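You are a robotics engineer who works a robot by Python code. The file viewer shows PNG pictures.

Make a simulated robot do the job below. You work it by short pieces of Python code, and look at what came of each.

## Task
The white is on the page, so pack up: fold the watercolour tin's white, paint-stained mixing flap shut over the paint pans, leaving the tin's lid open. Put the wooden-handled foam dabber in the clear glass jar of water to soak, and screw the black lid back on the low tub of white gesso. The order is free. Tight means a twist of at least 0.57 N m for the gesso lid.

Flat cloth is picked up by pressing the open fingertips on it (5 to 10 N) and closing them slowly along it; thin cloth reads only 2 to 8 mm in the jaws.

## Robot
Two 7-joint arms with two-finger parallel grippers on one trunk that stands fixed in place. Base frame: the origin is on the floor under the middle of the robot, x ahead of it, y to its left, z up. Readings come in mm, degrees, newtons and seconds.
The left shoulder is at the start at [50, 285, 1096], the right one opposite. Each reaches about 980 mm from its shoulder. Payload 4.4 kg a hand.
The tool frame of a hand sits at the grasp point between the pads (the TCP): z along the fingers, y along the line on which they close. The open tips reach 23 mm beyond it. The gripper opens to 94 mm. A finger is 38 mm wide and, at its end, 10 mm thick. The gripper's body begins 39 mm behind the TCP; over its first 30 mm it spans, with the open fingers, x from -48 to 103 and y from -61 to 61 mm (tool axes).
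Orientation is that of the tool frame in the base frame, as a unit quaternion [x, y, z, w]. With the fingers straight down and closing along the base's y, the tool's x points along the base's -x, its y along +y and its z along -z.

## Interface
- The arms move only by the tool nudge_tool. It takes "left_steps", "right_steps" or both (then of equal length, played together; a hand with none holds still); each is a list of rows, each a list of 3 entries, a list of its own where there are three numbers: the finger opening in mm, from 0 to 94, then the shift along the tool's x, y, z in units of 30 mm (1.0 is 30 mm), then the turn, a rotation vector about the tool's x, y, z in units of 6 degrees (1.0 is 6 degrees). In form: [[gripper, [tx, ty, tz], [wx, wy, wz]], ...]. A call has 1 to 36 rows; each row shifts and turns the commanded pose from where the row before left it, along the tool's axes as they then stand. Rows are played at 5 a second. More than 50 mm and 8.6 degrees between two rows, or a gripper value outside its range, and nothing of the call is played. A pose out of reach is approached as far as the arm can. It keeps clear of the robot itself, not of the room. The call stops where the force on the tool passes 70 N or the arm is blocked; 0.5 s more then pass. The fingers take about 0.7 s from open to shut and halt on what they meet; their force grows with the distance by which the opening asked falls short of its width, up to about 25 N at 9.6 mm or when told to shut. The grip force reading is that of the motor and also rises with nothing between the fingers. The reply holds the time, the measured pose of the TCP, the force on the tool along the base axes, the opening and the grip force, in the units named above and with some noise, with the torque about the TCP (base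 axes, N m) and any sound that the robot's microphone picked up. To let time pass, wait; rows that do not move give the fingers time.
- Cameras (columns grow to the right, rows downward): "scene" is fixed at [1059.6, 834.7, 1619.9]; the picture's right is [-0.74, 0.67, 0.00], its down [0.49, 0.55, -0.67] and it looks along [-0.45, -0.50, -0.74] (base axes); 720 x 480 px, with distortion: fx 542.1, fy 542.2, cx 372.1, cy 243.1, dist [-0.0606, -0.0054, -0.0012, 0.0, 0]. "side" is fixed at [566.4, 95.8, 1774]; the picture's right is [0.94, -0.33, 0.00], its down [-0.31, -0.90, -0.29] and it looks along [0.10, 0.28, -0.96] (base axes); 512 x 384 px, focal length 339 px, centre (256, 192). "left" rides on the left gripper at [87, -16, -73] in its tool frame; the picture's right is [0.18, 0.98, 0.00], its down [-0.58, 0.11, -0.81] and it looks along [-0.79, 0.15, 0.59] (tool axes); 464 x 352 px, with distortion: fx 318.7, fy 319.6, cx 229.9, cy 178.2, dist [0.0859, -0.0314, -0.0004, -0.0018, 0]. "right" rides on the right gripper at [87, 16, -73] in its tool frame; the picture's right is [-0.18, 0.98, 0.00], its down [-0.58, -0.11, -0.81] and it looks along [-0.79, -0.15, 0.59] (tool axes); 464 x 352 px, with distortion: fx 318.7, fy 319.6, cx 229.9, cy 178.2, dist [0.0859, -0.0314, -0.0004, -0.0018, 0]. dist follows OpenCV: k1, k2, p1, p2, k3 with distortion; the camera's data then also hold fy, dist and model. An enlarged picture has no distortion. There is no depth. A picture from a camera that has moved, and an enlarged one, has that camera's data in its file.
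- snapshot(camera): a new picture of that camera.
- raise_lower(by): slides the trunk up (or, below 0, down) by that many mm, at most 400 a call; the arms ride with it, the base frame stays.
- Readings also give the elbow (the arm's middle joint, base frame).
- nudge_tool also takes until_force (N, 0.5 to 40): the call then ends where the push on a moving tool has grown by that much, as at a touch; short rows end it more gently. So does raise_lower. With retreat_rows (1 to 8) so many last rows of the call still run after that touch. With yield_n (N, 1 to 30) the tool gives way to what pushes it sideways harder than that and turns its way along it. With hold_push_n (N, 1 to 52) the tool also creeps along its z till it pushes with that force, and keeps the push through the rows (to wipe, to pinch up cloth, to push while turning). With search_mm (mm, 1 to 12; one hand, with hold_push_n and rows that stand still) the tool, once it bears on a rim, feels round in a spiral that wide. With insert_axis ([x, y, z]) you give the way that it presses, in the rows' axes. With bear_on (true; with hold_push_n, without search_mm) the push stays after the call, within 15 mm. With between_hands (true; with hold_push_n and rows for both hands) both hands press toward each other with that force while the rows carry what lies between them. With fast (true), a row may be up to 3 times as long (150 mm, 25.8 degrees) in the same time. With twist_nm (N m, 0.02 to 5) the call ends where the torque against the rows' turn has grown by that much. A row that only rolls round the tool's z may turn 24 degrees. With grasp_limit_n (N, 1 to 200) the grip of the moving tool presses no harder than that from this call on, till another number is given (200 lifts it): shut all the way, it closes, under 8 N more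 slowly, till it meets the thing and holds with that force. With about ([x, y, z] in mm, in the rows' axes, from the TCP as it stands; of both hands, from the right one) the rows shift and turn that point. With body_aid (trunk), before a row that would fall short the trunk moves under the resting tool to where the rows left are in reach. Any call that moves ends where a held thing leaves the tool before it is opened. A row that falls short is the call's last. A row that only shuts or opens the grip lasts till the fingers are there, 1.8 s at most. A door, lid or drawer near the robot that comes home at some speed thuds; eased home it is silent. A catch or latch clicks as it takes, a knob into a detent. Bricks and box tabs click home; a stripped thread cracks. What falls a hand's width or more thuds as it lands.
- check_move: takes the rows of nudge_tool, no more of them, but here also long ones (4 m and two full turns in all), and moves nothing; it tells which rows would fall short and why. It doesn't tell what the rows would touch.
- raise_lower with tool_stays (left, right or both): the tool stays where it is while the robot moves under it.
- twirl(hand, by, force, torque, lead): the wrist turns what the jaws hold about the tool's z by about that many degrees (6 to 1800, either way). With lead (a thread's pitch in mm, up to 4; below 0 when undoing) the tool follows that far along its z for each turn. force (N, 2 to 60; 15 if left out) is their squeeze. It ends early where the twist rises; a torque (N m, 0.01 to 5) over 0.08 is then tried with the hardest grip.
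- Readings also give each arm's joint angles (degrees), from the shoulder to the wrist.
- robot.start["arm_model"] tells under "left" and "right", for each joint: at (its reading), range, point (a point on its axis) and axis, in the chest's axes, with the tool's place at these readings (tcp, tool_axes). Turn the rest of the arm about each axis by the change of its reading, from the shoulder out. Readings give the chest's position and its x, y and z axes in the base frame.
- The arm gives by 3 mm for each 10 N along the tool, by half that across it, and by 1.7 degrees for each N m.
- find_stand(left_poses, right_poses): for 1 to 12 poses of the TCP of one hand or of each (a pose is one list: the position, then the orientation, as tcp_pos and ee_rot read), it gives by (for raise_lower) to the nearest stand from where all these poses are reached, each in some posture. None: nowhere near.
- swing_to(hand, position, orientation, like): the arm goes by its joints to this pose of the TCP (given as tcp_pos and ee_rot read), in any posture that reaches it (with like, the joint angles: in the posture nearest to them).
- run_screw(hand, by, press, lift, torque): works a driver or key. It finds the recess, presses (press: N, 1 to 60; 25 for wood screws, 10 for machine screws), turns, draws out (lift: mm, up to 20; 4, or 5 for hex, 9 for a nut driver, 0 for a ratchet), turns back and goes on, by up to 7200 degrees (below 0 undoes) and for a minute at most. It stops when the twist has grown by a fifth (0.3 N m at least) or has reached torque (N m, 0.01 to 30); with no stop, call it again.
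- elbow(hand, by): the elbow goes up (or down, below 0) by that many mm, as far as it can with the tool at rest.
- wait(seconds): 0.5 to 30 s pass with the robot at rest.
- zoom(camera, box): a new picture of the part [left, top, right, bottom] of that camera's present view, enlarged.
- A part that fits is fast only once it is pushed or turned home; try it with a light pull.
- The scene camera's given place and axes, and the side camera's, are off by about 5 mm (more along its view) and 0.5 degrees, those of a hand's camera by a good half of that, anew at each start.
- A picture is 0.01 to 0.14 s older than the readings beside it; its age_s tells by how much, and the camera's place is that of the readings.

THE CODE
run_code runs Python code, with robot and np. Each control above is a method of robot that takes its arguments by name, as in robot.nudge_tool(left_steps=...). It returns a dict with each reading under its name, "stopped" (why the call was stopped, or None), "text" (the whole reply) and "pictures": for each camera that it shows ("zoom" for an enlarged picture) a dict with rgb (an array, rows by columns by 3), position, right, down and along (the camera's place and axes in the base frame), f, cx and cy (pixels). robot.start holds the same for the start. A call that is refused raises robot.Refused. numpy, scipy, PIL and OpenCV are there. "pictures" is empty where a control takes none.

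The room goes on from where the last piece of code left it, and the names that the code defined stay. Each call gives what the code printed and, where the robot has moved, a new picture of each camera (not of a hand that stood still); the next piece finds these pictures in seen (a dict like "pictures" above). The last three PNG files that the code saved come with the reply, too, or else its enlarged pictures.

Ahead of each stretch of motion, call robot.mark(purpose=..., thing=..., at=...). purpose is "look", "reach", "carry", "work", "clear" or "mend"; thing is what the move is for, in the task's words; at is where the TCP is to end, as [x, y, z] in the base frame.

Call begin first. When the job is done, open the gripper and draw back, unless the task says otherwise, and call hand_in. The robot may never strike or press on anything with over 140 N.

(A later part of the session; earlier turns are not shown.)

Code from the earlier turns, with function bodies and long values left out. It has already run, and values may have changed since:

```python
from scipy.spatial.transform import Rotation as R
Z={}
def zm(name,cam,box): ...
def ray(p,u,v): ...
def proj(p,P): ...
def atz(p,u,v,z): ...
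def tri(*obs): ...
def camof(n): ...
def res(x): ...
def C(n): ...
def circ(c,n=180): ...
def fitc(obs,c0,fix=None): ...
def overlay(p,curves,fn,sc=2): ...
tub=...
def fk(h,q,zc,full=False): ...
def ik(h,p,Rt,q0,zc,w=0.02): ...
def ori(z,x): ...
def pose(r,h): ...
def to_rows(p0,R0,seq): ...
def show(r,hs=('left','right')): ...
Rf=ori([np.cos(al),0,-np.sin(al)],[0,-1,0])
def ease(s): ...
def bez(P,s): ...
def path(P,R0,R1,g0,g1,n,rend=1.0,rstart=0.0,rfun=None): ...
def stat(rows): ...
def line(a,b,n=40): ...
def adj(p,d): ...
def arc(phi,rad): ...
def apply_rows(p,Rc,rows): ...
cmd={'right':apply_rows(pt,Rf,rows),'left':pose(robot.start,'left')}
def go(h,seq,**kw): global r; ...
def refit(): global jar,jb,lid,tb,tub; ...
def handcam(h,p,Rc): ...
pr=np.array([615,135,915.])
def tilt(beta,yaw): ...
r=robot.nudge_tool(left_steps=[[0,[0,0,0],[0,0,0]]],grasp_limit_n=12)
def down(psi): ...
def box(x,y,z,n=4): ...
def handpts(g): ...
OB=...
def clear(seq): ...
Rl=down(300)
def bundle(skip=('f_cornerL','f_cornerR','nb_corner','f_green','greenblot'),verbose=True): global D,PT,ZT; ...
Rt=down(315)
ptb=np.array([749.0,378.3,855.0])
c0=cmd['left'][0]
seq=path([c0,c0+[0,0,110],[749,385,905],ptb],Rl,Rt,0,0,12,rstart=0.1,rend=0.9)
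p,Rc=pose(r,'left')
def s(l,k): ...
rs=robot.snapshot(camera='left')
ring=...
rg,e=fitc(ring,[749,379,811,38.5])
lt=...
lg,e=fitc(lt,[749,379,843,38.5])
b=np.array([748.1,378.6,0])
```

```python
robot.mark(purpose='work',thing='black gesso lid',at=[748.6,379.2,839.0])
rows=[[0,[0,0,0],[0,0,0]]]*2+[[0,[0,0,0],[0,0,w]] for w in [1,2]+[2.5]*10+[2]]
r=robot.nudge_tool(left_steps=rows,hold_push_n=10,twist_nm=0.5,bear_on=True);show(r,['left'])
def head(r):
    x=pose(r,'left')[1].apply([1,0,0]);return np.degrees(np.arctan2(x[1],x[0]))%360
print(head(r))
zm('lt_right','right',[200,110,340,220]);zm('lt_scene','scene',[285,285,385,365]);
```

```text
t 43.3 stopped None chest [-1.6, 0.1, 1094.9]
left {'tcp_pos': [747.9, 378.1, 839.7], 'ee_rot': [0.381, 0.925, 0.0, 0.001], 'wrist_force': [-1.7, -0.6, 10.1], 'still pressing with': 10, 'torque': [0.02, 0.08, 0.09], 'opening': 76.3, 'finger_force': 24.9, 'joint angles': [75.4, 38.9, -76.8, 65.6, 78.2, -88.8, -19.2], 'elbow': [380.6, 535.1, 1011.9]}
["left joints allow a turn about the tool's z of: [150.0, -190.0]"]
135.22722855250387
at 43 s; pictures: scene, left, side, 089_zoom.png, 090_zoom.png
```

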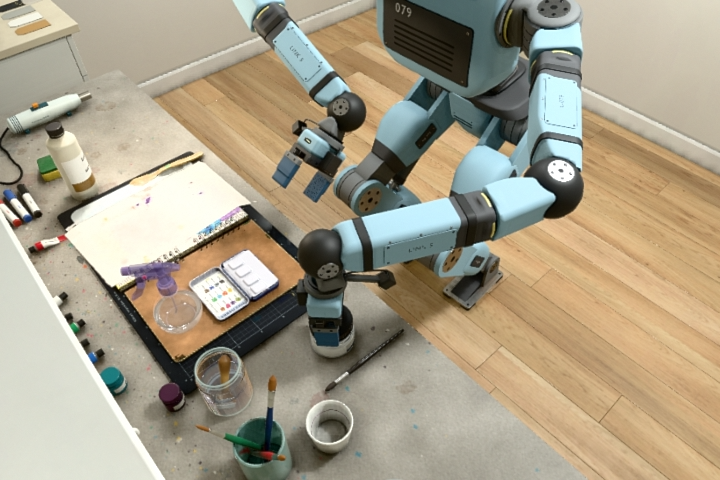

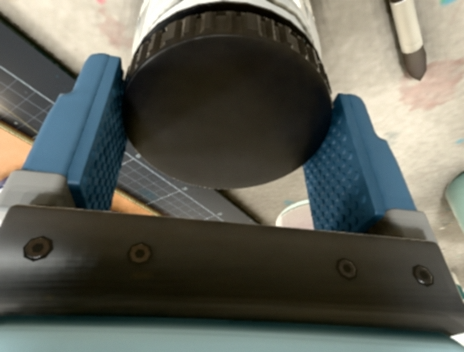

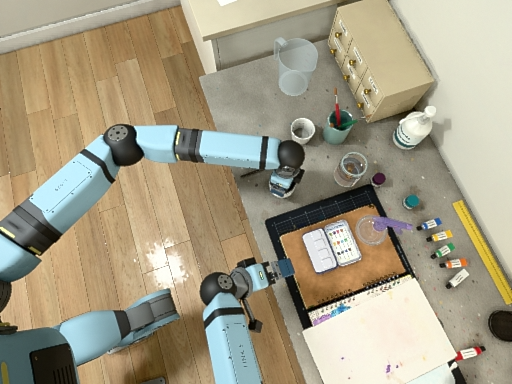

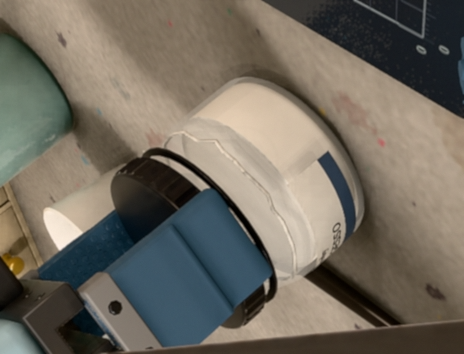

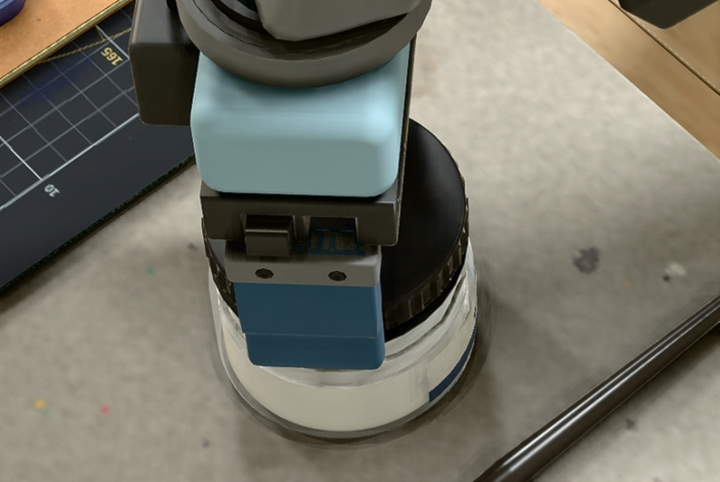

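```python
def lab_angle(n,u,v,c,rad=39.5):
    O,d=ray(C(n),u,v);o=O[:2]-c;a=d[:2]@d[:2];b=o@d[:2];t=(-b-np.sqrt(b*b-a*(o@o-rad*rad)))/a;P=O+t*d
    return round(np.degrees(np.arctan2(P[1]-c[1],P[0]-c[0]))%360,1),P.round(1)
print('label before',lab_angle('tub_right0',261,114.5,np.array([748.3,378.3])),'now',lab_angle('lt_right',329,151,np.array([746.5,378.3])))
robot.mark(purpose='work',thing='black gesso lid',at=[747.9,378.1,838.0])
rows=[[0,[0,0,0],[0,0,0]]]*4+[[0,[0,0,0],[0,0,w]] for w in [0.7]+[1.3]*15]
r=robot.nudge_tool(left_steps=rows,hold_push_n=26,twist_nm=0.6,bear_on=True);show(r,['left']);print(head(r))
zm('lt_right','right',[200,110,340,220]);zm('lt_scene','scene',[285,285,385,365]);
```

```text
label before (np.float64(252.0), array([736.1, 340.7, 768.4])) now (np.float64(225.6), array([718.9, 350.1, 768. ]))
t 47.7 stopped None chest [-2.2, -2.0, 1094.6]
left {'tcp_pos': [747.9, 378.7, 838.3], 'ee_rot': [0.992, 0.126, 0.006, 0.0], 'wrist_force': [-0.4, 0.3, 26.6], 'still pressing with': 26, 'torque': [-0.03, 0.02, 0.24], 'opening': 76.1, 'finger_force': 24.7, 'joint angles': [75.7, 38.9, -78.0, 65.4, 78.6, -87.6, -140.2], 'elbow': [382.0, 535.2, 1013.7]}
["left joints allow a turn about the tool's z of: [30.0, -320.0]"]
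14.477968716431839
at 48 s; pictures: scene, left, side, 093_zoom.png, 094_zoom.png
```

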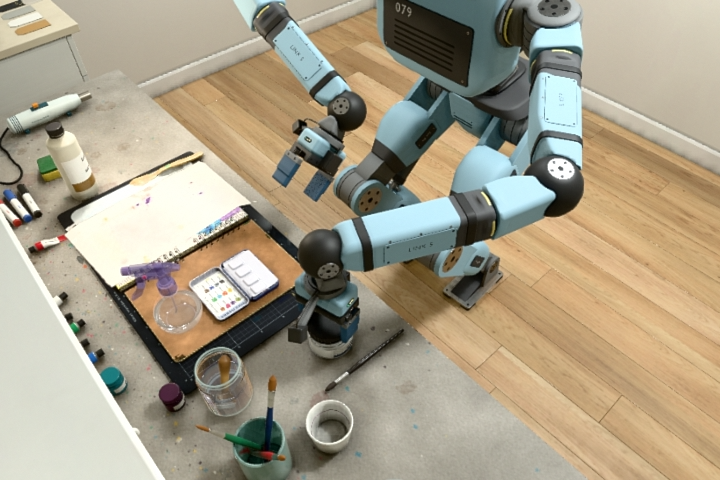

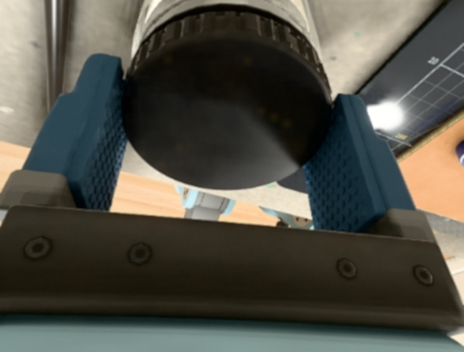

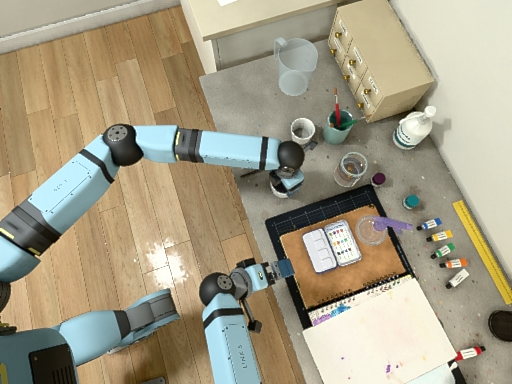

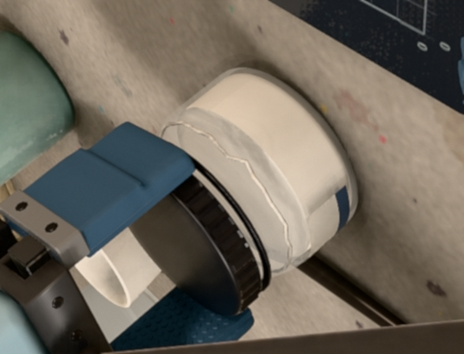

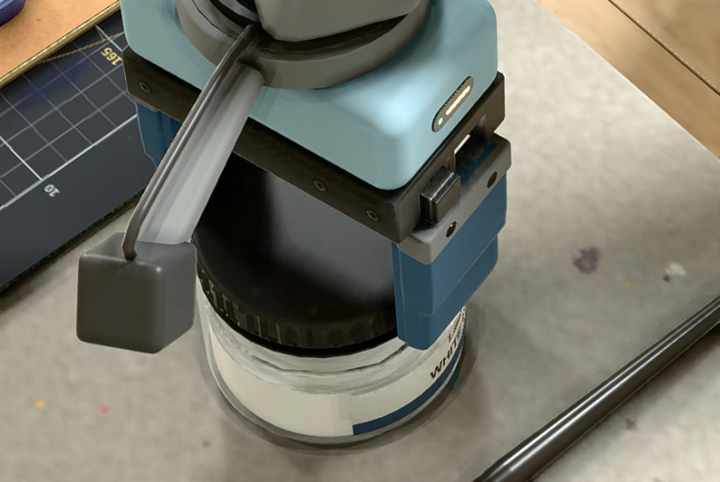

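```python
def lab_scene(n,u,v,c): return lab_angle(n,u,v,c)
print('label other end: before',lab_angle('tub_scene',322,203,np.array([748.6,378.5])),'now',lab_angle('lt_scene',353,425,np.array([748.3,379])))
def side(yaw,up,cam):
    z=np.array([np.cos(np.radians(up))*np.cos(np.radians(yaw)),np.cos(np.radians(up))*np.sin(np.radians(yaw)),np.sin(np.radians(up))])
    return ori(z,[0,0,cam])
M=np.array([675,350,850.])
for cam in (1,-1):
  for yaw,up in ((42,10),(50,10),(50,0)):
    Rs=side(yaw,up,cam);P=M+[0,0,22]-Rs.apply([0,0,6])
    q=r['right_joint angles']
    for a in np.linspace(0,1,6)[1:]:
        q,e=ik('right',pr+(P-pr)*a,Rf*R.from_rotvec((Rf.inv()*Rs).as_rotvec()*a),q,1095)
    print(cam,yaw,up,'turn',np.degrees((Rf.inv()*Rs).magnitude()).round(),q.round(),round(e,1),[a.round() for a in fk('right',q,1095,True)[2][3:6:2]])
q,e=ik('left',M+[0,0,79],down(120),r['left_joint angles'],1095);print(q.round(),e)
```

```text
label other end: before (np.float64(112.5), array([733.5, 415. , 766.1])) now (np.float64(56.3), array([770.2, 411.9, 768.9]))
1 42 10 turn 116.0 [  77.  -23. -116.   47.  -41.  -44.  -41.] 0.0 [array([ 417., -104.,  998.]), array([552., 239., 843.])]
1 50 10 turn 120.0 [  80.  -23. -122.   47.  -47.  -41.  -26.] 0.0 [array([ 423., -105., 1019.]), array([569., 223., 843.])]
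1 50 0 turn 120.0 [  86.  -23. -126.   51.  -32.  -34.  -32.] 0.0 [array([ 429., -106., 1057.]), array([567., 221., 872.])]
-1 42 10 turn 97.0 [ 65. -20. -92.  47. -59. -35. 127.] 0.0 [array([ 399., -121.,  928.]), array([552., 239., 843.])]
-1 50 10 turn 98.0 [ 65. -19. -91.  47. -72. -28. 140.] 0.1 [array([ 404., -132.,  928.]), array([569., 223., 843.])]
-1 50 0 turn 90.0 [ 49. -22. -58.  51. -27. -10.  58.] 0.0 [array([ 348., -113.,  853.]), array([567., 221., 872.])]
[ 77.  46. -71.  86.  80. -99. -23.] 0.01854109535822808
at 48 s; pictures: none, as the robot has not moved
```

```python
robot.mark(purpose='work',thing='black gesso lid',at=[747.9,378.7,845.0])
r=robot.nudge_tool(left_steps=[[0,[0,0,-a/30],[0,0,0]] for a in (3,3,3,2,2,0,0,0)]);show(r,['left']);print(head(r))
zm('lt_right','right',[200,110,340,220]);zm('lt_scene','scene',[285,285,385,365]);
```

```text
t 49.4 stopped None chest [-0.4, 0.1, 1094.8]
left {'tcp_pos': [748.1, 378.9, 838.4], 'ee_rot': [0.993, 0.119, 0.004, 0.001], 'wrist_force': [1.4, -1.0, 3.5], 'mean force': [1.61, -0.95, 3.83], 'torque': [-0.03, -0.17, 0.03], 'opening': 76.1, 'finger_force': 25.0, 'joint angles': [75.8, 39.1, -77.7, 65.8, 78.5, -88.0, -140.6], 'elbow': [379.3, 535.5, 1015.4]}
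["left joints allow a turn about the tool's z of: [30.0, -320.0]"]
13.667993018188655
at 49 s; pictures: scene, side, 097_zoom.png, 098_zoom.png
```

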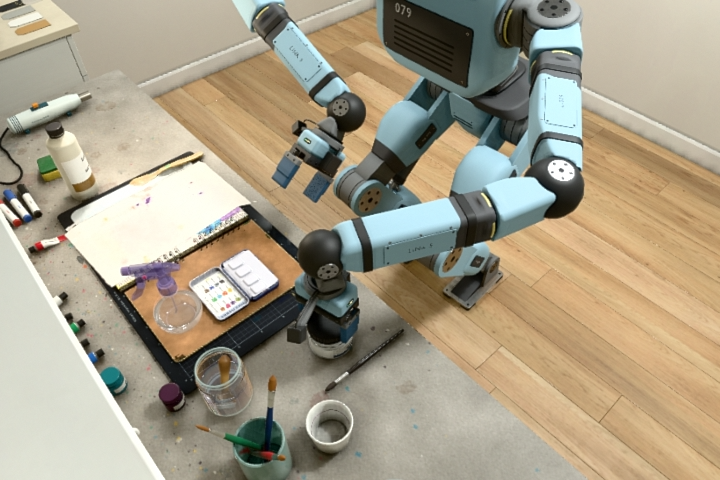

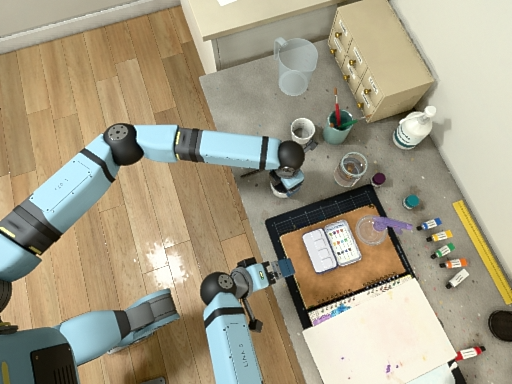

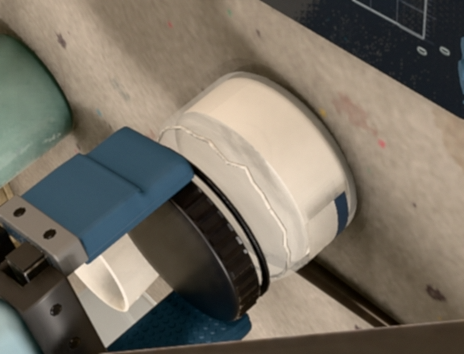

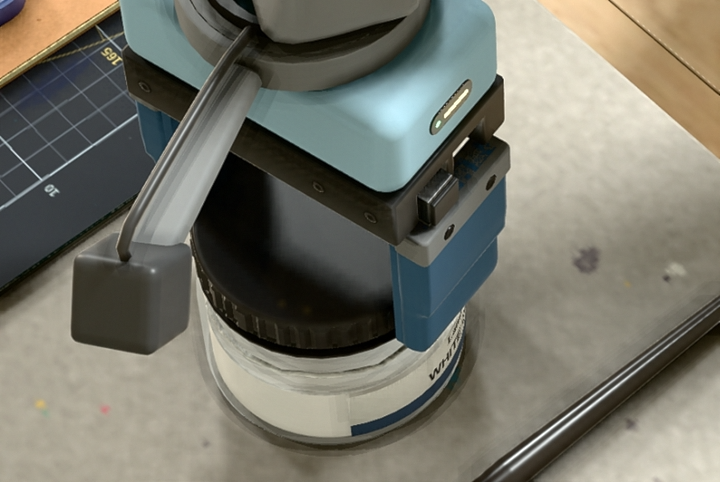

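```python
robot.mark(purpose='work',thing='black gesso lid',at=[748.1,378.9,845.0])
r=robot.nudge_tool(left_steps=[[0,[0,0,-a/30],[0,0,0]] for a in (3,3,3,0,0,0)]);show(r,['left']);print(head(r))
zm('lt_right','right',[200,110,340,220]);zm('lt_scene','scene',[285,285,385,365]);
```

```text
t 50.7 stopped None chest [0.1, 0.4, 1094.8]
left {'tcp_pos': [747.3, 381.2, 844.7], 'ee_rot': [0.993, 0.12, -0.001, -0.001], 'wrist_force': [0.1, -0.5, -2.3], 'mean force': [0.05, 0.01, -1.34], 'torque': [0.01, 0.0, -0.02], 'opening': 76.1, 'finger_force': 24.4, 'joint angles': [76.2, 39.2, -77.5, 66.0, 78.7, -89.1, -140.5], 'elbow': [379.8, 533.7, 1019.6]}
["left joints allow a turn about the tool's z of: [30.0, -320.0]"]
13.781207886680116
at 51 s; pictures: scene, left, side, 101_zoom.png, 102_zoom.png
```

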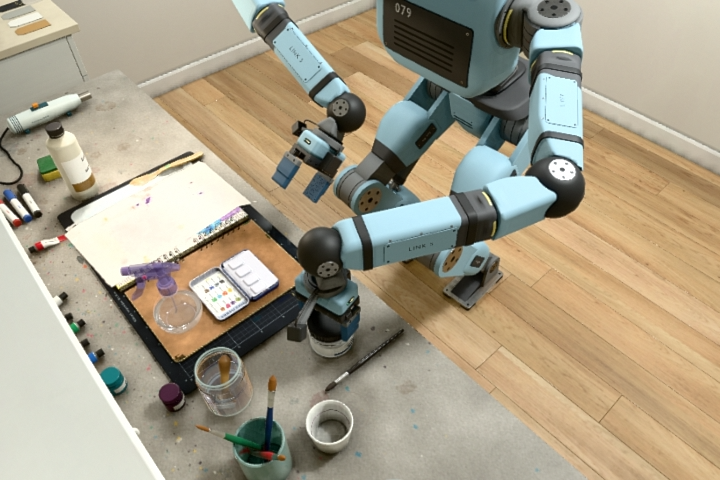

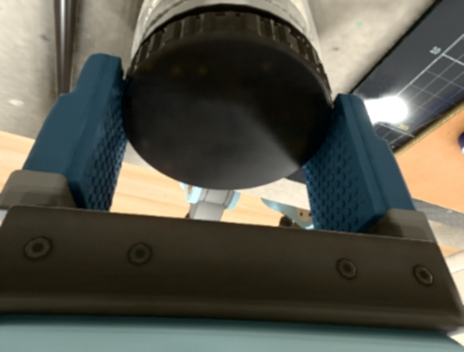

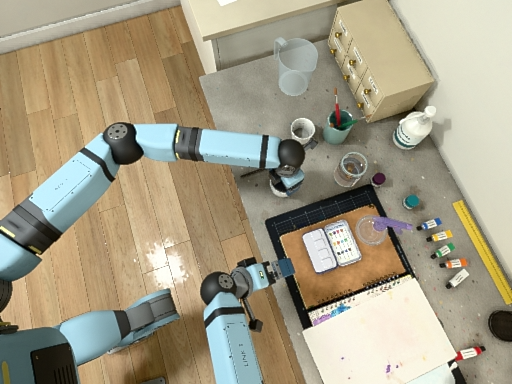

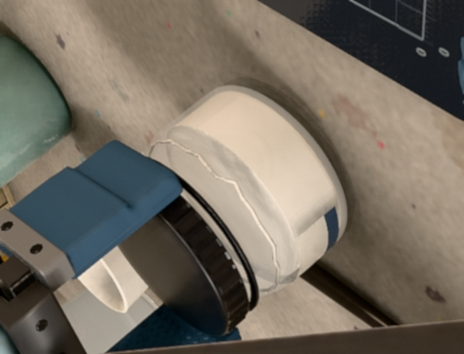

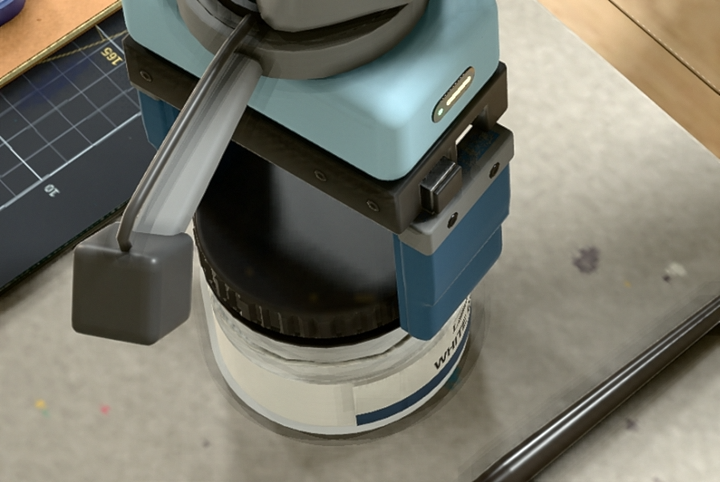

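```python
cmd['left']=(np.array([747.5,380.3,845.0]),down(13.8))
M=np.array([678,352,845.]);Rs=side(45,10,1);Rm=down(125)
pL=M+[0,0,79.3];pR=M+[0,0,22]-Rs.apply([0,0,9]);pR0=pR-Rs.apply([0,0,40])*[1,1,0]-np.array([25,25,0])
n=17
c0=cmd['left'][0]
sL=path([c0,c0+[0,0,70],pL],cmd['left'][1],Rm,0,0,n)
sR=path([cmd['right'][0],[590,200,900],pR0],Rf,Rs,94,94,n)
rl=to_rows(*cmd['left'],sL);rr=to_rows(*cmd['right'],sR);stat(rl);stat(rr)
def handptsR(g): P=handpts(g);P[:,1]*=-1;return P
def tubpts(p): return np.vstack([circ([p[0],p[1],p[2]-z,39.5],36) for z in (79,60,40,20)])
from scipy.spatial.distance import cdist
print('min gap',[int(cdist(np.vstack([a[1]+a[2].apply(handpts(76)),tubpts(a[1])]),b[1]+b[2].apply(handptsR(94))).min()) for a,b in zip(sL,sR)])
print('right low',min((b[1]+b[2].apply(handptsR(94)))[:,2].min() for b in sR),pR0,pR)
OB.pop('tub',None);print(clear([(76,a,b) for _,a,b in sL]))
print(robot.check_move(left_steps=rl,right_steps=rr+[])['text'])
print(robot.check_move(right_steps=rr+to_rows(pR0,Rs,[(94,pR0+(pR-pR0)*k/3,Rs) for k in (1,2,3)]))['text'])
```

```text
17 rows; max step 9.7 mm 7.7 deg
17 rows; max step 13.4 mm 8.1 deg
min gap [162, 154, 146, 141, 138, 133, 118, 97, 79, 68, 58, 54, 45, 39, 32, 27, 28]
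right low 792.9223347050639 [618.87815222 292.87815222 865.4371664 ] [671.73272184 345.73272184 865.4371664 ]
{'jar': 93, 'cup': 100, 'mug': 114, 'blue': 62, 'spray': 180}
every row is in reach
every row is in reach
at 51 s; pictures: scene, side
```

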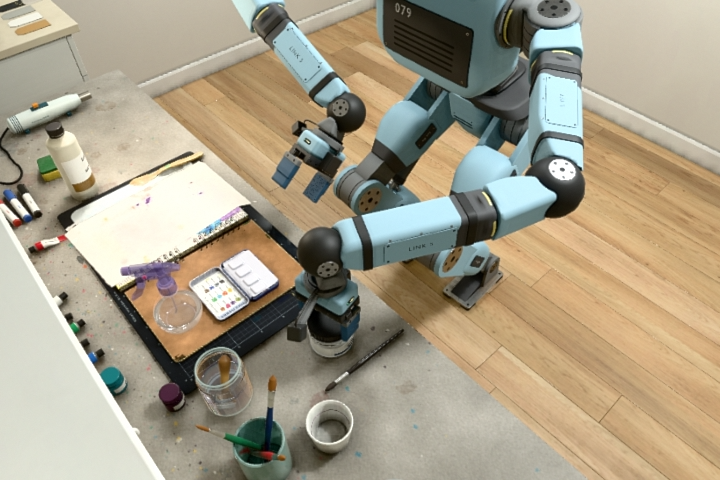

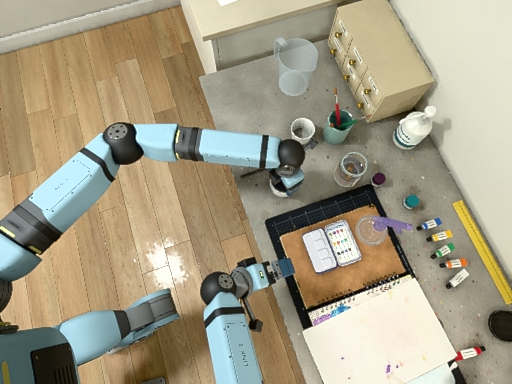

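```python
PRr=pR+Rs.apply(handptsR(79))
print([(h,int(cdist(pL+down(h).apply(handpts(76)),PRr).min())) for h in range(125,-20,-20)])
robot.mark(purpose='carry',thing='tub of white gesso',at=pL.tolist())
r=robot.nudge_tool(left_steps=rl,right_steps=rr);show(r)
if not r['stopped']: cmd['left']=(pL,Rm);cmd['right']=(pR0,Rs)
for h in cmd:
    pm,Rc=pose(r,h);print(h,(pm-cmd[h][0]).round(1),np.degrees((Rc*cmd[h][1].inv()).as_rotvec()).round(2))
zm('m_scene','scene',[250,200,430,370]);
```

```text
[(125, 8), (105, 11), (85, 9), (65, 13), (45, 13), (25, 13), (5, 9), (-15, 11)]
t 54.6 stopped None chest [-0.0, 0.3, 1094.4]
left {'tcp_pos': [679.2, 350.4, 924.7], 'ee_rot': [0.463, 0.887, -0.001, 0.001], 'wrist_force': [0.5, -0.4, -0.9], 'torque': [0.0, 0.03, 0.01], 'opening': 76.1, 'finger_force': 24.7, 'joint angles': [76.2, 45.7, -70.0, 85.0, 79.5, -98.8, -18.2], 'elbow': [348.2, 575.1, 1028.4]}
right {'tcp_pos': [619.9, 294.0, 864.4], 'ee_rot': [0.594, 0.244, 0.708, -0.294], 'wrist_force': [-0.4, 0.2, 0.4], 'torque': [0.0, 0.01, -0.02], 'opening': 91.8, 'finger_force': 0.0, 'joint angles': [80.4, -13.5, -117.6, 68.0, -38.6, -52.8, -44.4], 'elbow': [447.4, -169.6, 1015.7]}
["left joints allow a turn about the tool's z of: [150.0, -190.0]", "right joints allow a turn about the tool's z of: [210.0, -140.0]"]
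right [ 1.   1.1 -1. ] [ 0.22  0.08 -0.08]
left [ 1.2 -1.6  0.4] [-0.15 -0.05 -0.13]
at 55 s; pictures: scene, right, left, side, 108_zoom.png
```

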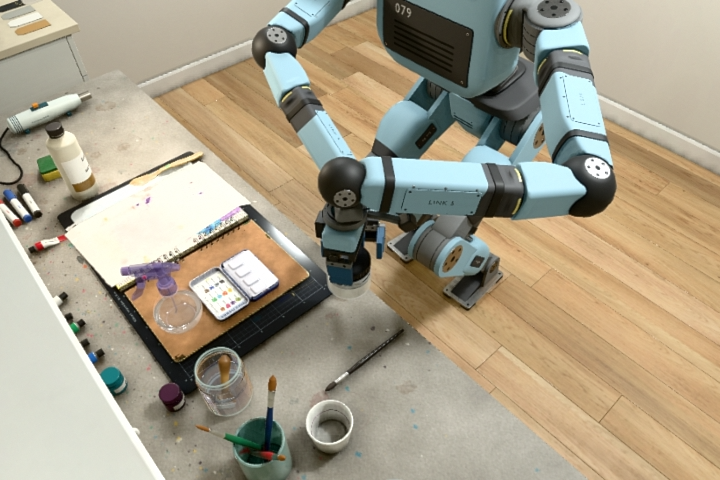

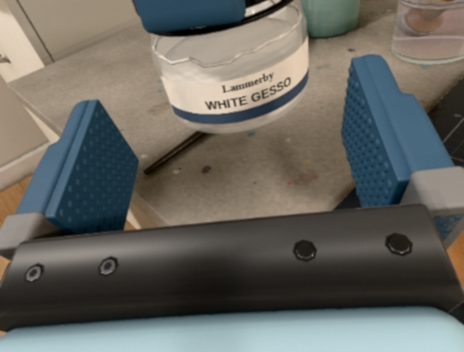

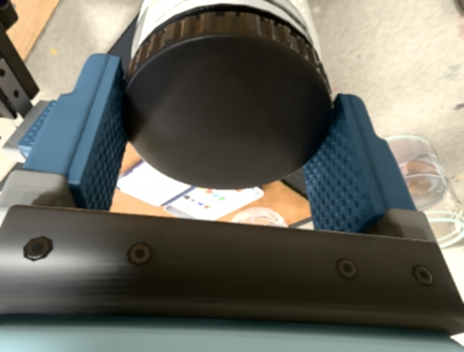

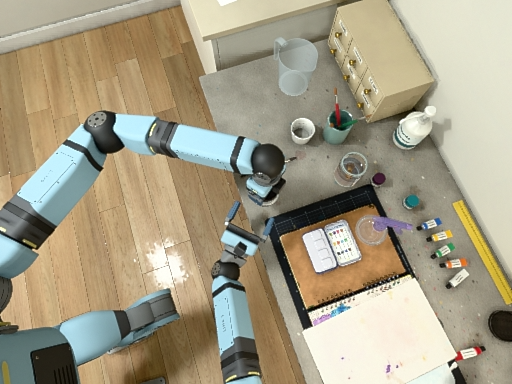

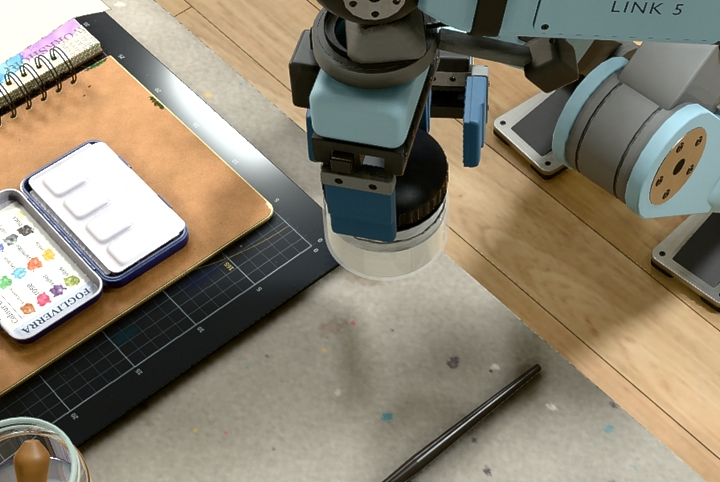

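```python
zm('m_right','right',[110,0,350,180]);zm('m_left','left',[90,0,390,230])
def tcp_from_cam(h,c):
    c0=robot.start['pictures'][h];p0,R0=pose(robot.start,h)
    A0=np.stack([c0['right'],c0['down'],c0['along']],1);A=np.stack([c['right'],c['down'],c['along']],1)
    dR=R.from_matrix(A@A0.T);return c['position']-dR.apply(c0['position']-p0)
pl_=tcp_from_cam('left',Z['m_left']);pr_=tcp_from_cam('right',Z['m_right']);print(pl_,pr_)
overlay(C('m_right'),[circ([pl_[0],pl_[1],pl_[2]-79.3+z,39.5]) for z in (3,38)]+[circ([pl_[0],pl_[1],pl_[2]-79.3+50.5,38.8])],'a.png',3)
```

```text
[677.37330323 351.00772648 924.33552283] [621.30376464 296.02581088 867.16165092]
at 55 s; pictures: a.png
```

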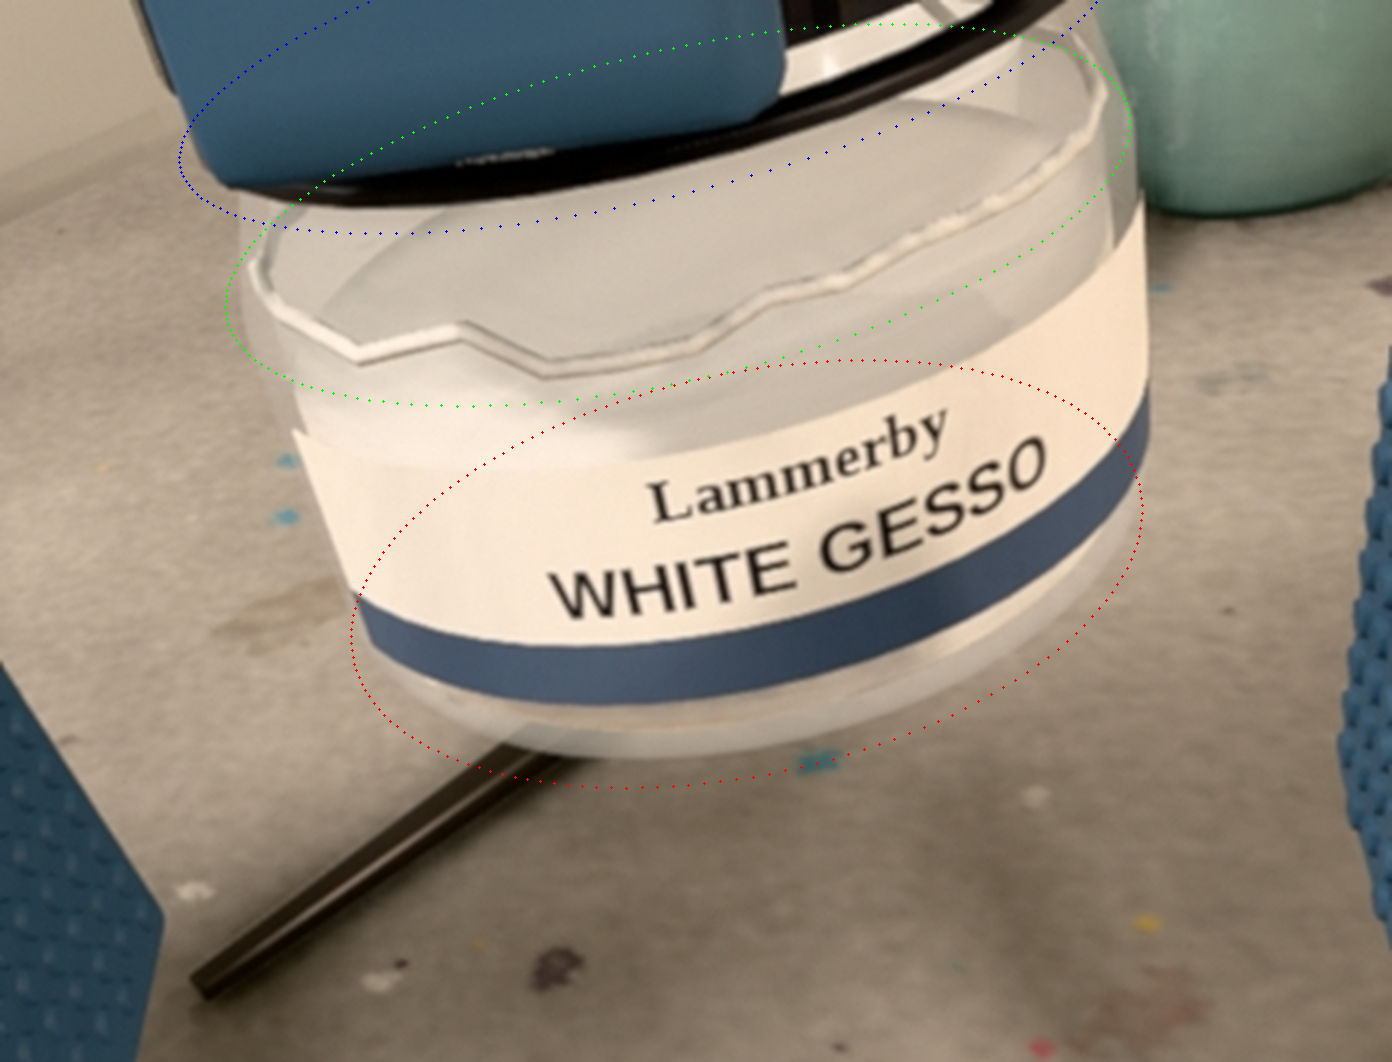

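```python
pR=np.array([678,351.3,867.])-Rs.apply([0,0,10])
seq=path([cmd['right'][0],pR],Rs,Rs,94,94,6)
robot.mark(purpose='reach',thing='tub of white gesso',at=pR.tolist())
go('right',seq+[seq[-1]],until_force=5)
print(r['left_tcp_pos'],r['left_wrist_force'])
zm('m_right','right',[0,0,464,260]);zm('m_side','side',[205,140,315,240])
```

```text
7 rows; max step 16.0 mm 0.0 deg
t 58.0 stopped None chest [0.1, 0.3, 1095.1]
right {'tcp_pos': [673.7, 343.9, 864.7], 'ee_rot': [0.594, 0.243, 0.708, -0.294], 'wrist_force': [0.2, -0.4, -0.2], 'torque': [0.01, -0.01, 0.0], 'opening': 91.8, 'finger_force': 0.1, 'joint angles': [74.5, -21.9, -112.6, 45.9, -48.0, -40.7, -37.9], 'elbow': [417.4, -111.1, 985.4]}
["right joints allow a turn about the tool's z of: [210.0, -130.0]"]
err [ 2.7 -0.4 -0.6] [ 0.3   0.12 -0.15]
[679.2, 350.2, 924.3] [0.0, 0.0, -1.9]
at 58 s; pictures: scene, right, side, 113_zoom.png, 114_zoom.png
```

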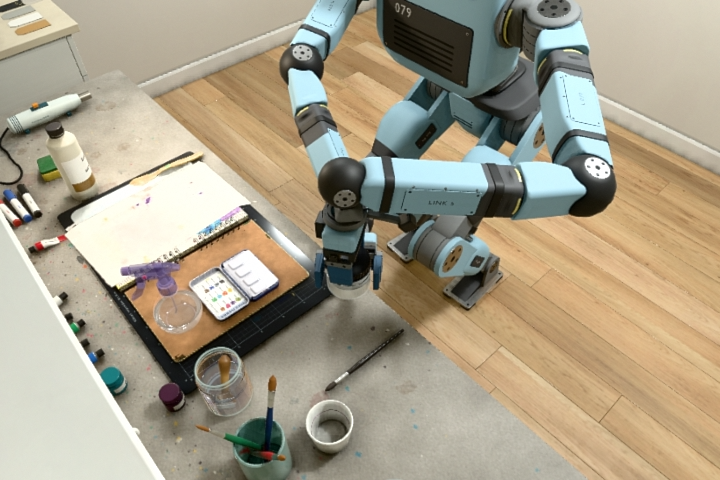

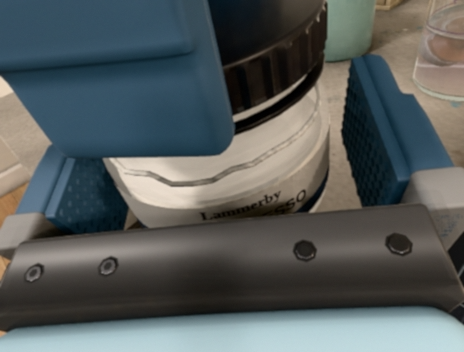

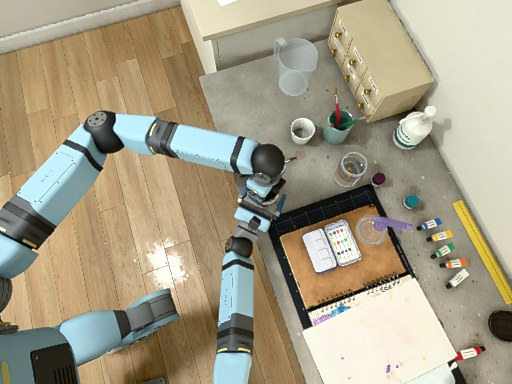

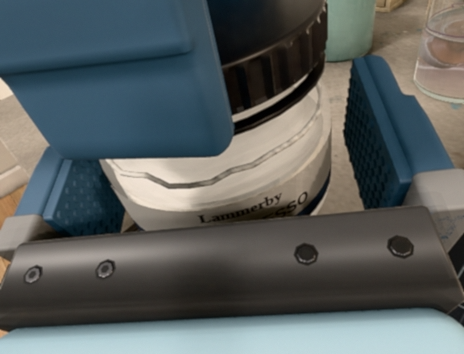

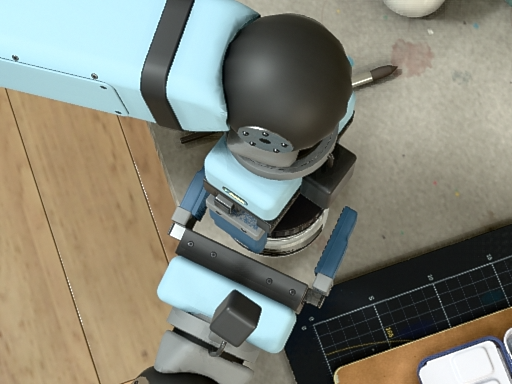

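```python
robot.mark(purpose='reach',thing='tub of white gesso',at=pR.tolist())
r=robot.nudge_tool(right_steps=[[84,[0,0,0],[0,0,0]],[0,[0,0,0],[0,0,0]],[0,[0,0,0],[0,0,0]]]);show(r)
print(head(r))
zm('m_right','right',[0,0,464,260]);
```

```text
t 59.2 stopped None chest [-0.0, 0.4, 1095.1]
left {'tcp_pos': [679.8, 350.3, 924.1], 'ee_rot': [0.463, 0.886, -0.001, 0.003], 'wrist_force': [1.2, -1.5, -1.0], 'mean force': [1.16, -0.99, -0.92], 'torque': [-0.12, -0.04, 0.03], 'opening': 76.1, 'finger_force': 24.6, 'joint angles': [76.1, 45.7, -69.9, 85.1, 79.5, -98.6, -18.3], 'elbow': [348.2, 575.1, 1028.4]}
right {'tcp_pos': [672.4, 344.8, 864.4], 'ee_rot': [0.595, 0.244, 0.708, -0.293], 'wrist_force': [-1.2, 1.4, -0.1], 'mean force': [-1.29, 0.97, 0.02], 'torque': [-0.01, -0.02, -0.06], 'opening': 78.1, 'finger_force': 24.4, 'joint angles': [74.5, -21.9, -112.6, 45.9, -48.1, -40.6, -38.0], 'elbow': [416.7, -115.2, 984.2]}
["right joints allow a turn about the tool's z of: [210.0, -130.0]"]
124.81908080485236
at 59 s; pictures: scene, right, side, 117_zoom.png
```

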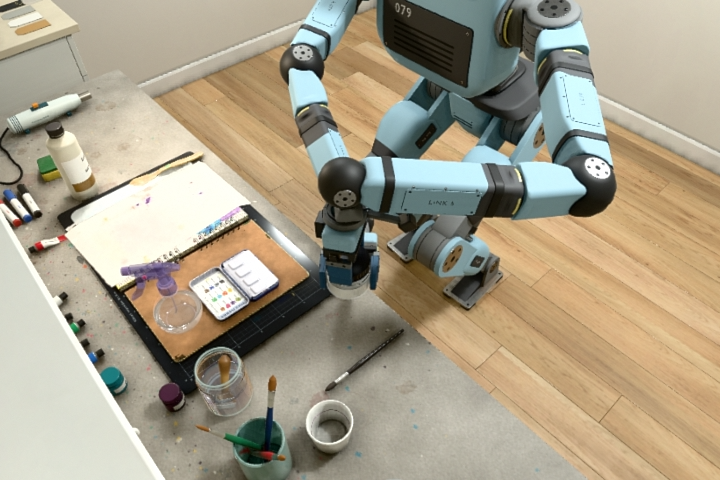

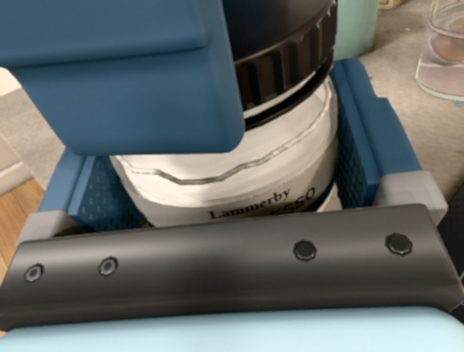

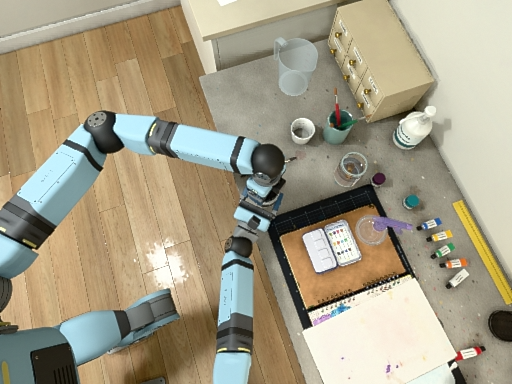

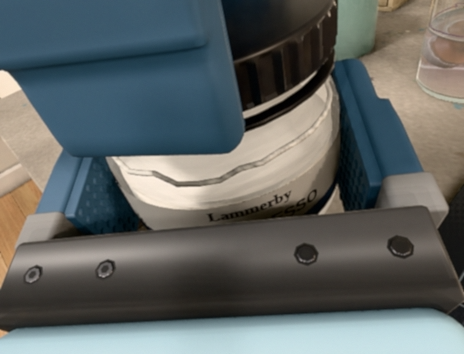

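```python
robot.mark(purpose='work',thing='black gesso lid',at=[679.8,350.3,923.5])
r=robot.nudge_tool(left_steps=[[0,[0,0,0.02/30],[0,0,0.4]]]*36,twist_nm=0.45);show(r);print(head(r))
zm('m_right','right',[0,0,464,260]);
```

```text
t 60.7 stopped stopped in row 4 (left hand): the torque grew by the amount asked; the commanded pose is now the measured one chest [0.1, 0.3, 1095.1]
left {'tcp_pos': [680.0, 350.5, 924.5], 'ee_rot': [0.505, 0.863, 0.0, 0.003], 'wrist_force': [0.3, -0.4, -2.4], 'torque': [0.0, -0.03, -0.11], 'opening': 76.1, 'finger_force': 25.2, 'joint angles': [76.2, 45.7, -70.1, 85.0, 79.3, -98.7, -23.8], 'elbow': [351.1, 572.8, 1027.7]}
right {'tcp_pos': [672.8, 345.3, 864.8], 'ee_rot': [0.597, 0.242, 0.708, -0.289], 'wrist_force': [-1.3, 0.7, 0.7], 'torque': [0.03, 0.01, 0.1], 'opening': 77.9, 'finger_force': 24.3, 'joint angles': [74.5, -22.1, -112.4, 45.8, -47.3, -40.7, -38.9], 'elbow': [416.9, -108.4, 985.5]}
["left joints allow a turn about the tool's z of: [140.0, -200.0]", 'stopped in row 4 (left hand): the torque grew by the amount asked; the commanded pose is now the measured one']
119.3299386883242
at 61 s; pictures: scene, left, side, 120_zoom.png
```

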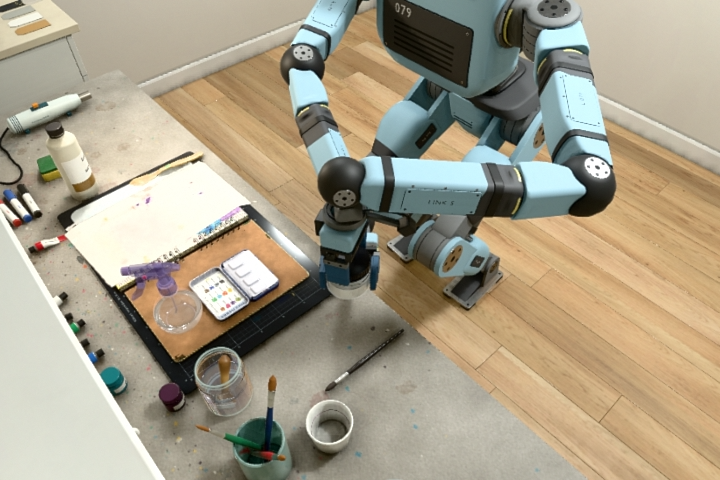

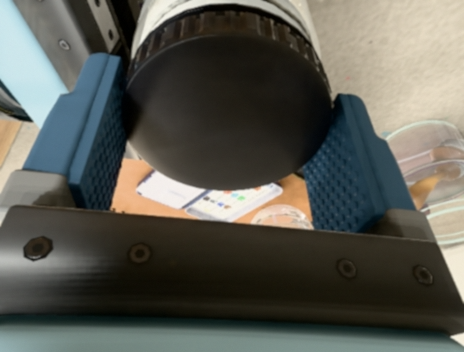

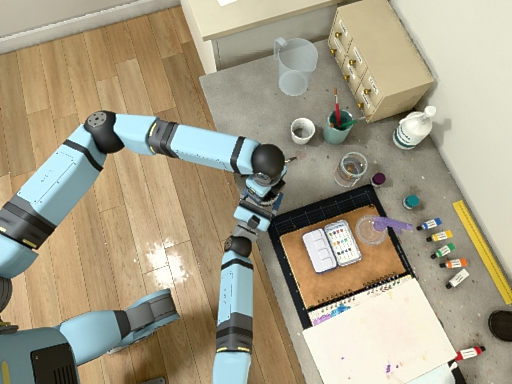

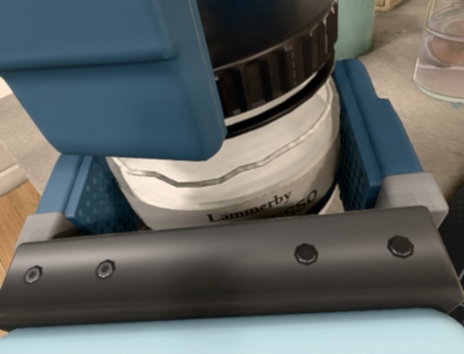

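```python
robot.mark(purpose='work',thing='black gesso lid',at=[680.0,350.5,924.3])
tq=-0.11;tot=0
for k,n in enumerate((5,3,3,3,3,3,3)):
    r=robot.nudge_tool(left_steps=[[0,[0,0,0],[0,0,1/6]]]*n,twist_nm=float(max(0.15,0.95-tq)));tot+=n
    tq=r['left_torque'][2]
    print(tot,round(head(r),1),r['left_torque'],r['right_torque'],r['left_wrist_force'],r['stopped'],[l for l in r['text'].split('\n') if 'heard' in l])
    if r['stopped'] or min(tq,-r['right_torque'][2])>=0.75: break
zm('m_right','right',[0,0,464,260]);
```

```text
5 115.5 [0.21, -0.2, 0.6] [-0.17, 0.13, -0.65] [1.1, 0.0, -2.0] None []
8 112.7 [0.16, -0.17, 0.74] [-0.2, 0.17, -0.68] [-0.4, -0.2, -2.6] None []
11 109.6 [0.12, -0.21, 0.77] [-0.15, 0.16, -0.81] [-0.1, -1.3, -2.3] None []
at 64 s; pictures: scene, left, side, 125_zoom.png
```

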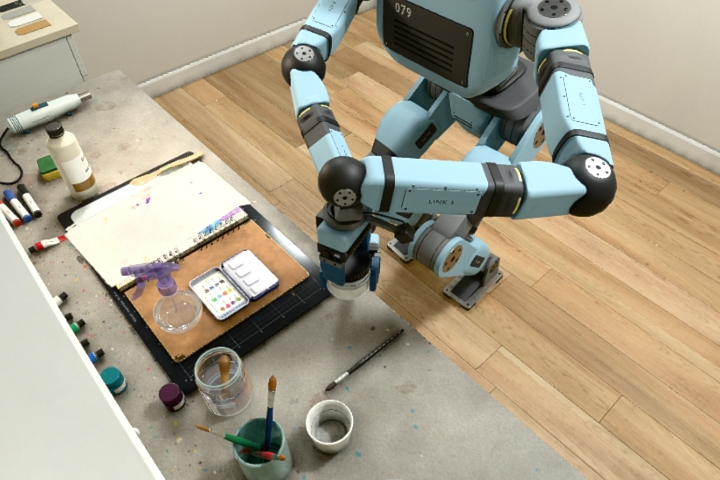

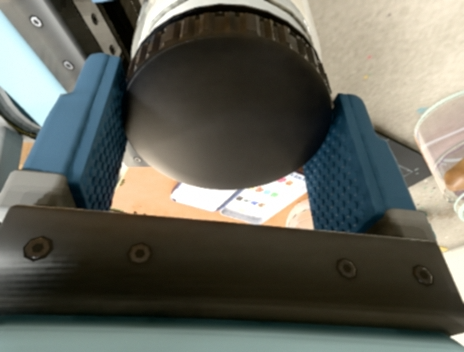

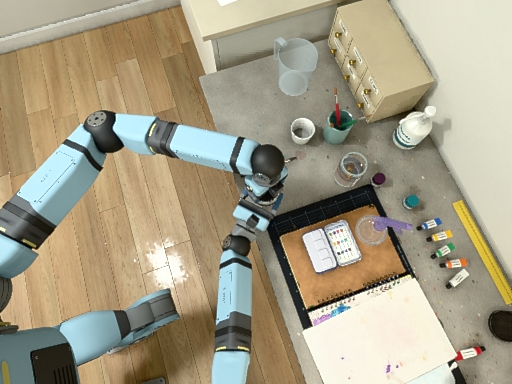

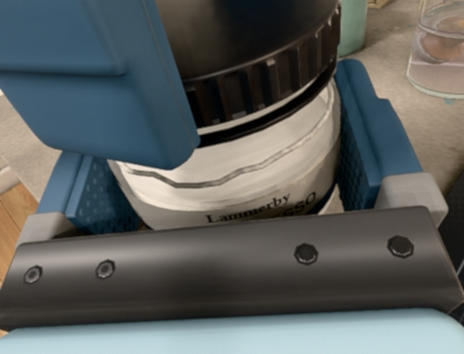

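```python
cmd['left']=(np.array([679.5,350.6,924.4]),down(108.3))
c0=cmd['right'][0];pRb=np.array([560,200,900.])
seq=[(94,c0,Rs),(94,c0,Rs)]+path([c0,c0-[60,60,0],pRb],Rs,Rs,94,94,8)
print(robot.check_move(right_steps=to_rows(*cmd['right'],seq))['text'])
robot.mark(purpose='clear',thing='tub of white gesso',at=pRb.tolist())
go('right',seq);print(r['left_tcp_pos'],r['left_wrist_force'],head(r))
zm('m_right','right',[130,0,330,150]);
```

```text
every row is in reach
10 rows; max step 31.0 mm 0.0 deg
t 66.8 stopped None chest [-1.1, 0.9, 1093.4]
right {'tcp_pos': [559.5, 202.3, 901.0], 'ee_rot': [0.597, 0.242, 0.708, -0.289], 'wrist_force': [0.4, -0.5, 0.2], 'torque': [0.01, 0.04, 0.04], 'opening': 93.9, 'finger_force': 0.0, 'joint angles': [81.3, 1.9, -111.8, 94.2, -37.1, -59.5, -58.2], 'elbow': [464.3, -282.2, 1020.5]}
["right joints allow a turn about the tool's z of: [200.0, -130.0]"]
err [-0.5  2.3  1. ] [-0.06  0.25 -0.71]
[678.7, 351.8, 925.3] [0.4, 0.3, -1.5] 108.39124473572758
at 67 s; pictures: scene, right, side, 129_zoom.png
```

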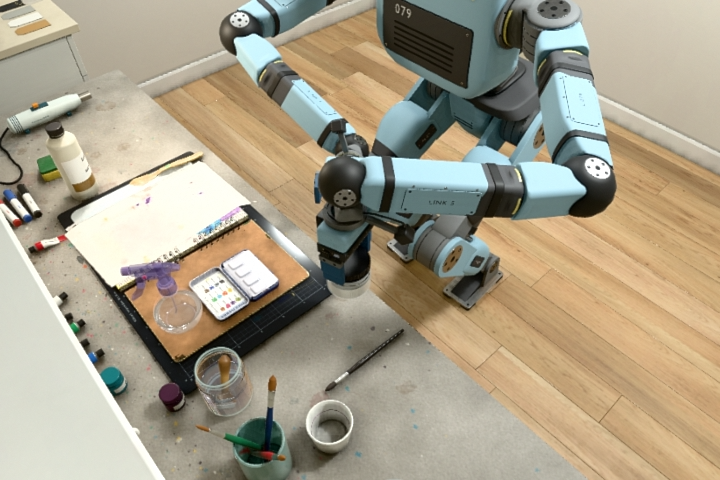

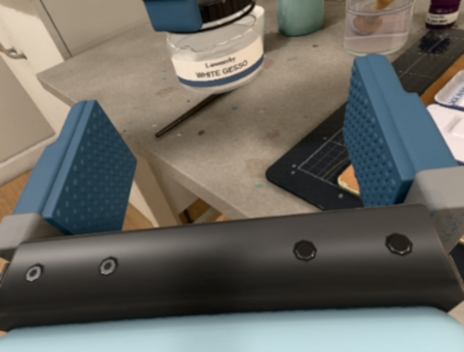

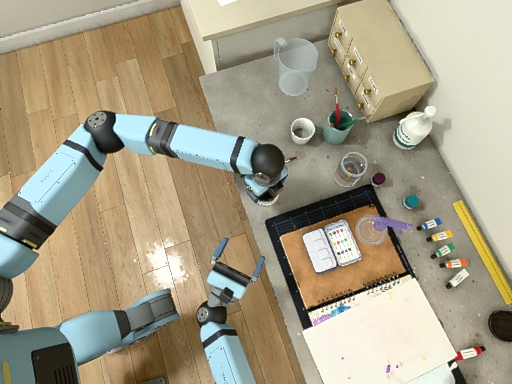

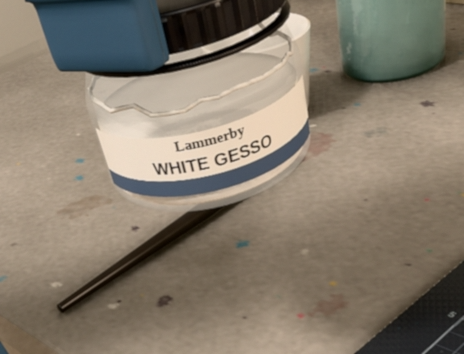

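```python
Rb=down(55);pb=np.array([748.4,378.3,847.])
seq=path([cmd['left'][0],[745,377,915],pb],cmd['left'][1],Rb,0,0,9,rend=0.9)
print(clear([(76,a,b) for _,a,b in seq]))
robot.mark(purpose='carry',thing='tub of white gesso',at=[748.4,378.3,838.3])
go('left',seq)
go('left',[(0,np.array([748.4,378.3,z]),Rb) for z in (844,841.5,840,838.8,837.6,836.5,835.5,834.5)],until_force=2.5)
zm('e_scene','scene',[285,285,385,365]);
```

```text
{'jar': 106, 'cup': 99, 'mug': 133, 'blue': 89, 'spray': 175}
9 rows; max step 17.7 mm 7.7 deg
t 68.9 stopped None chest [1.2, 0.4, 1097.4]
left {'tcp_pos': [748.2, 379.4, 849.3], 'ee_rot': [0.887, 0.462, -0.001, 0.001], 'wrist_force': [-0.1, 0.2, -2.1], 'torque': [-0.03, -0.01, -0.02], 'opening': 76.1, 'finger_force': 24.9, 'joint angles': [74.4, 38.7, -74.0, 65.9, 76.5, -90.5, -99.4], 'elbow': [379.4, 533.8, 1013.1]}
["left joints allow a turn about the tool's z of: [70.0, -290.0]"]
err [-0.2  1.1  2.3] [-0.15  0.05  0.03]
8 rows; max step 3.0 mm 0.0 deg
t 70.9 stopped stopped in row 7 (left hand): the force on the tool changed by as much as was asked; the commanded pose now lies on the row's line, as far along as the tool got chest [1.0, 0.2, 1097.4]
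left {'tcp_pos': [748.3, 377.4, 839.7], 'ee_rot': [0.886, 0.463, 0.0, 0.0], 'wrist_force': [-0.7, -0.5, 0.3], 'torque': [-0.01, -0.05, -0.01], 'opening': 76.1, 'finger_force': 24.9, 'joint angles': [73.7, 38.6, -74.0, 65.7, 76.1, -89.8, -99.4], 'elbow': [378.1, 533.5, 1006.5]}
["left joints allow a turn about the tool's z of: [70.0, -310.0]", "stopped in row 7 (left hand): the force on the tool changed by as much as was asked; the commanded pose now lies on the row's line, as far along as the tool got"]
err [-0.1 -0.9  5.2] [0.   0.   0.18]
at 71 s; pictures: scene, left, side, 133_zoom.png
```

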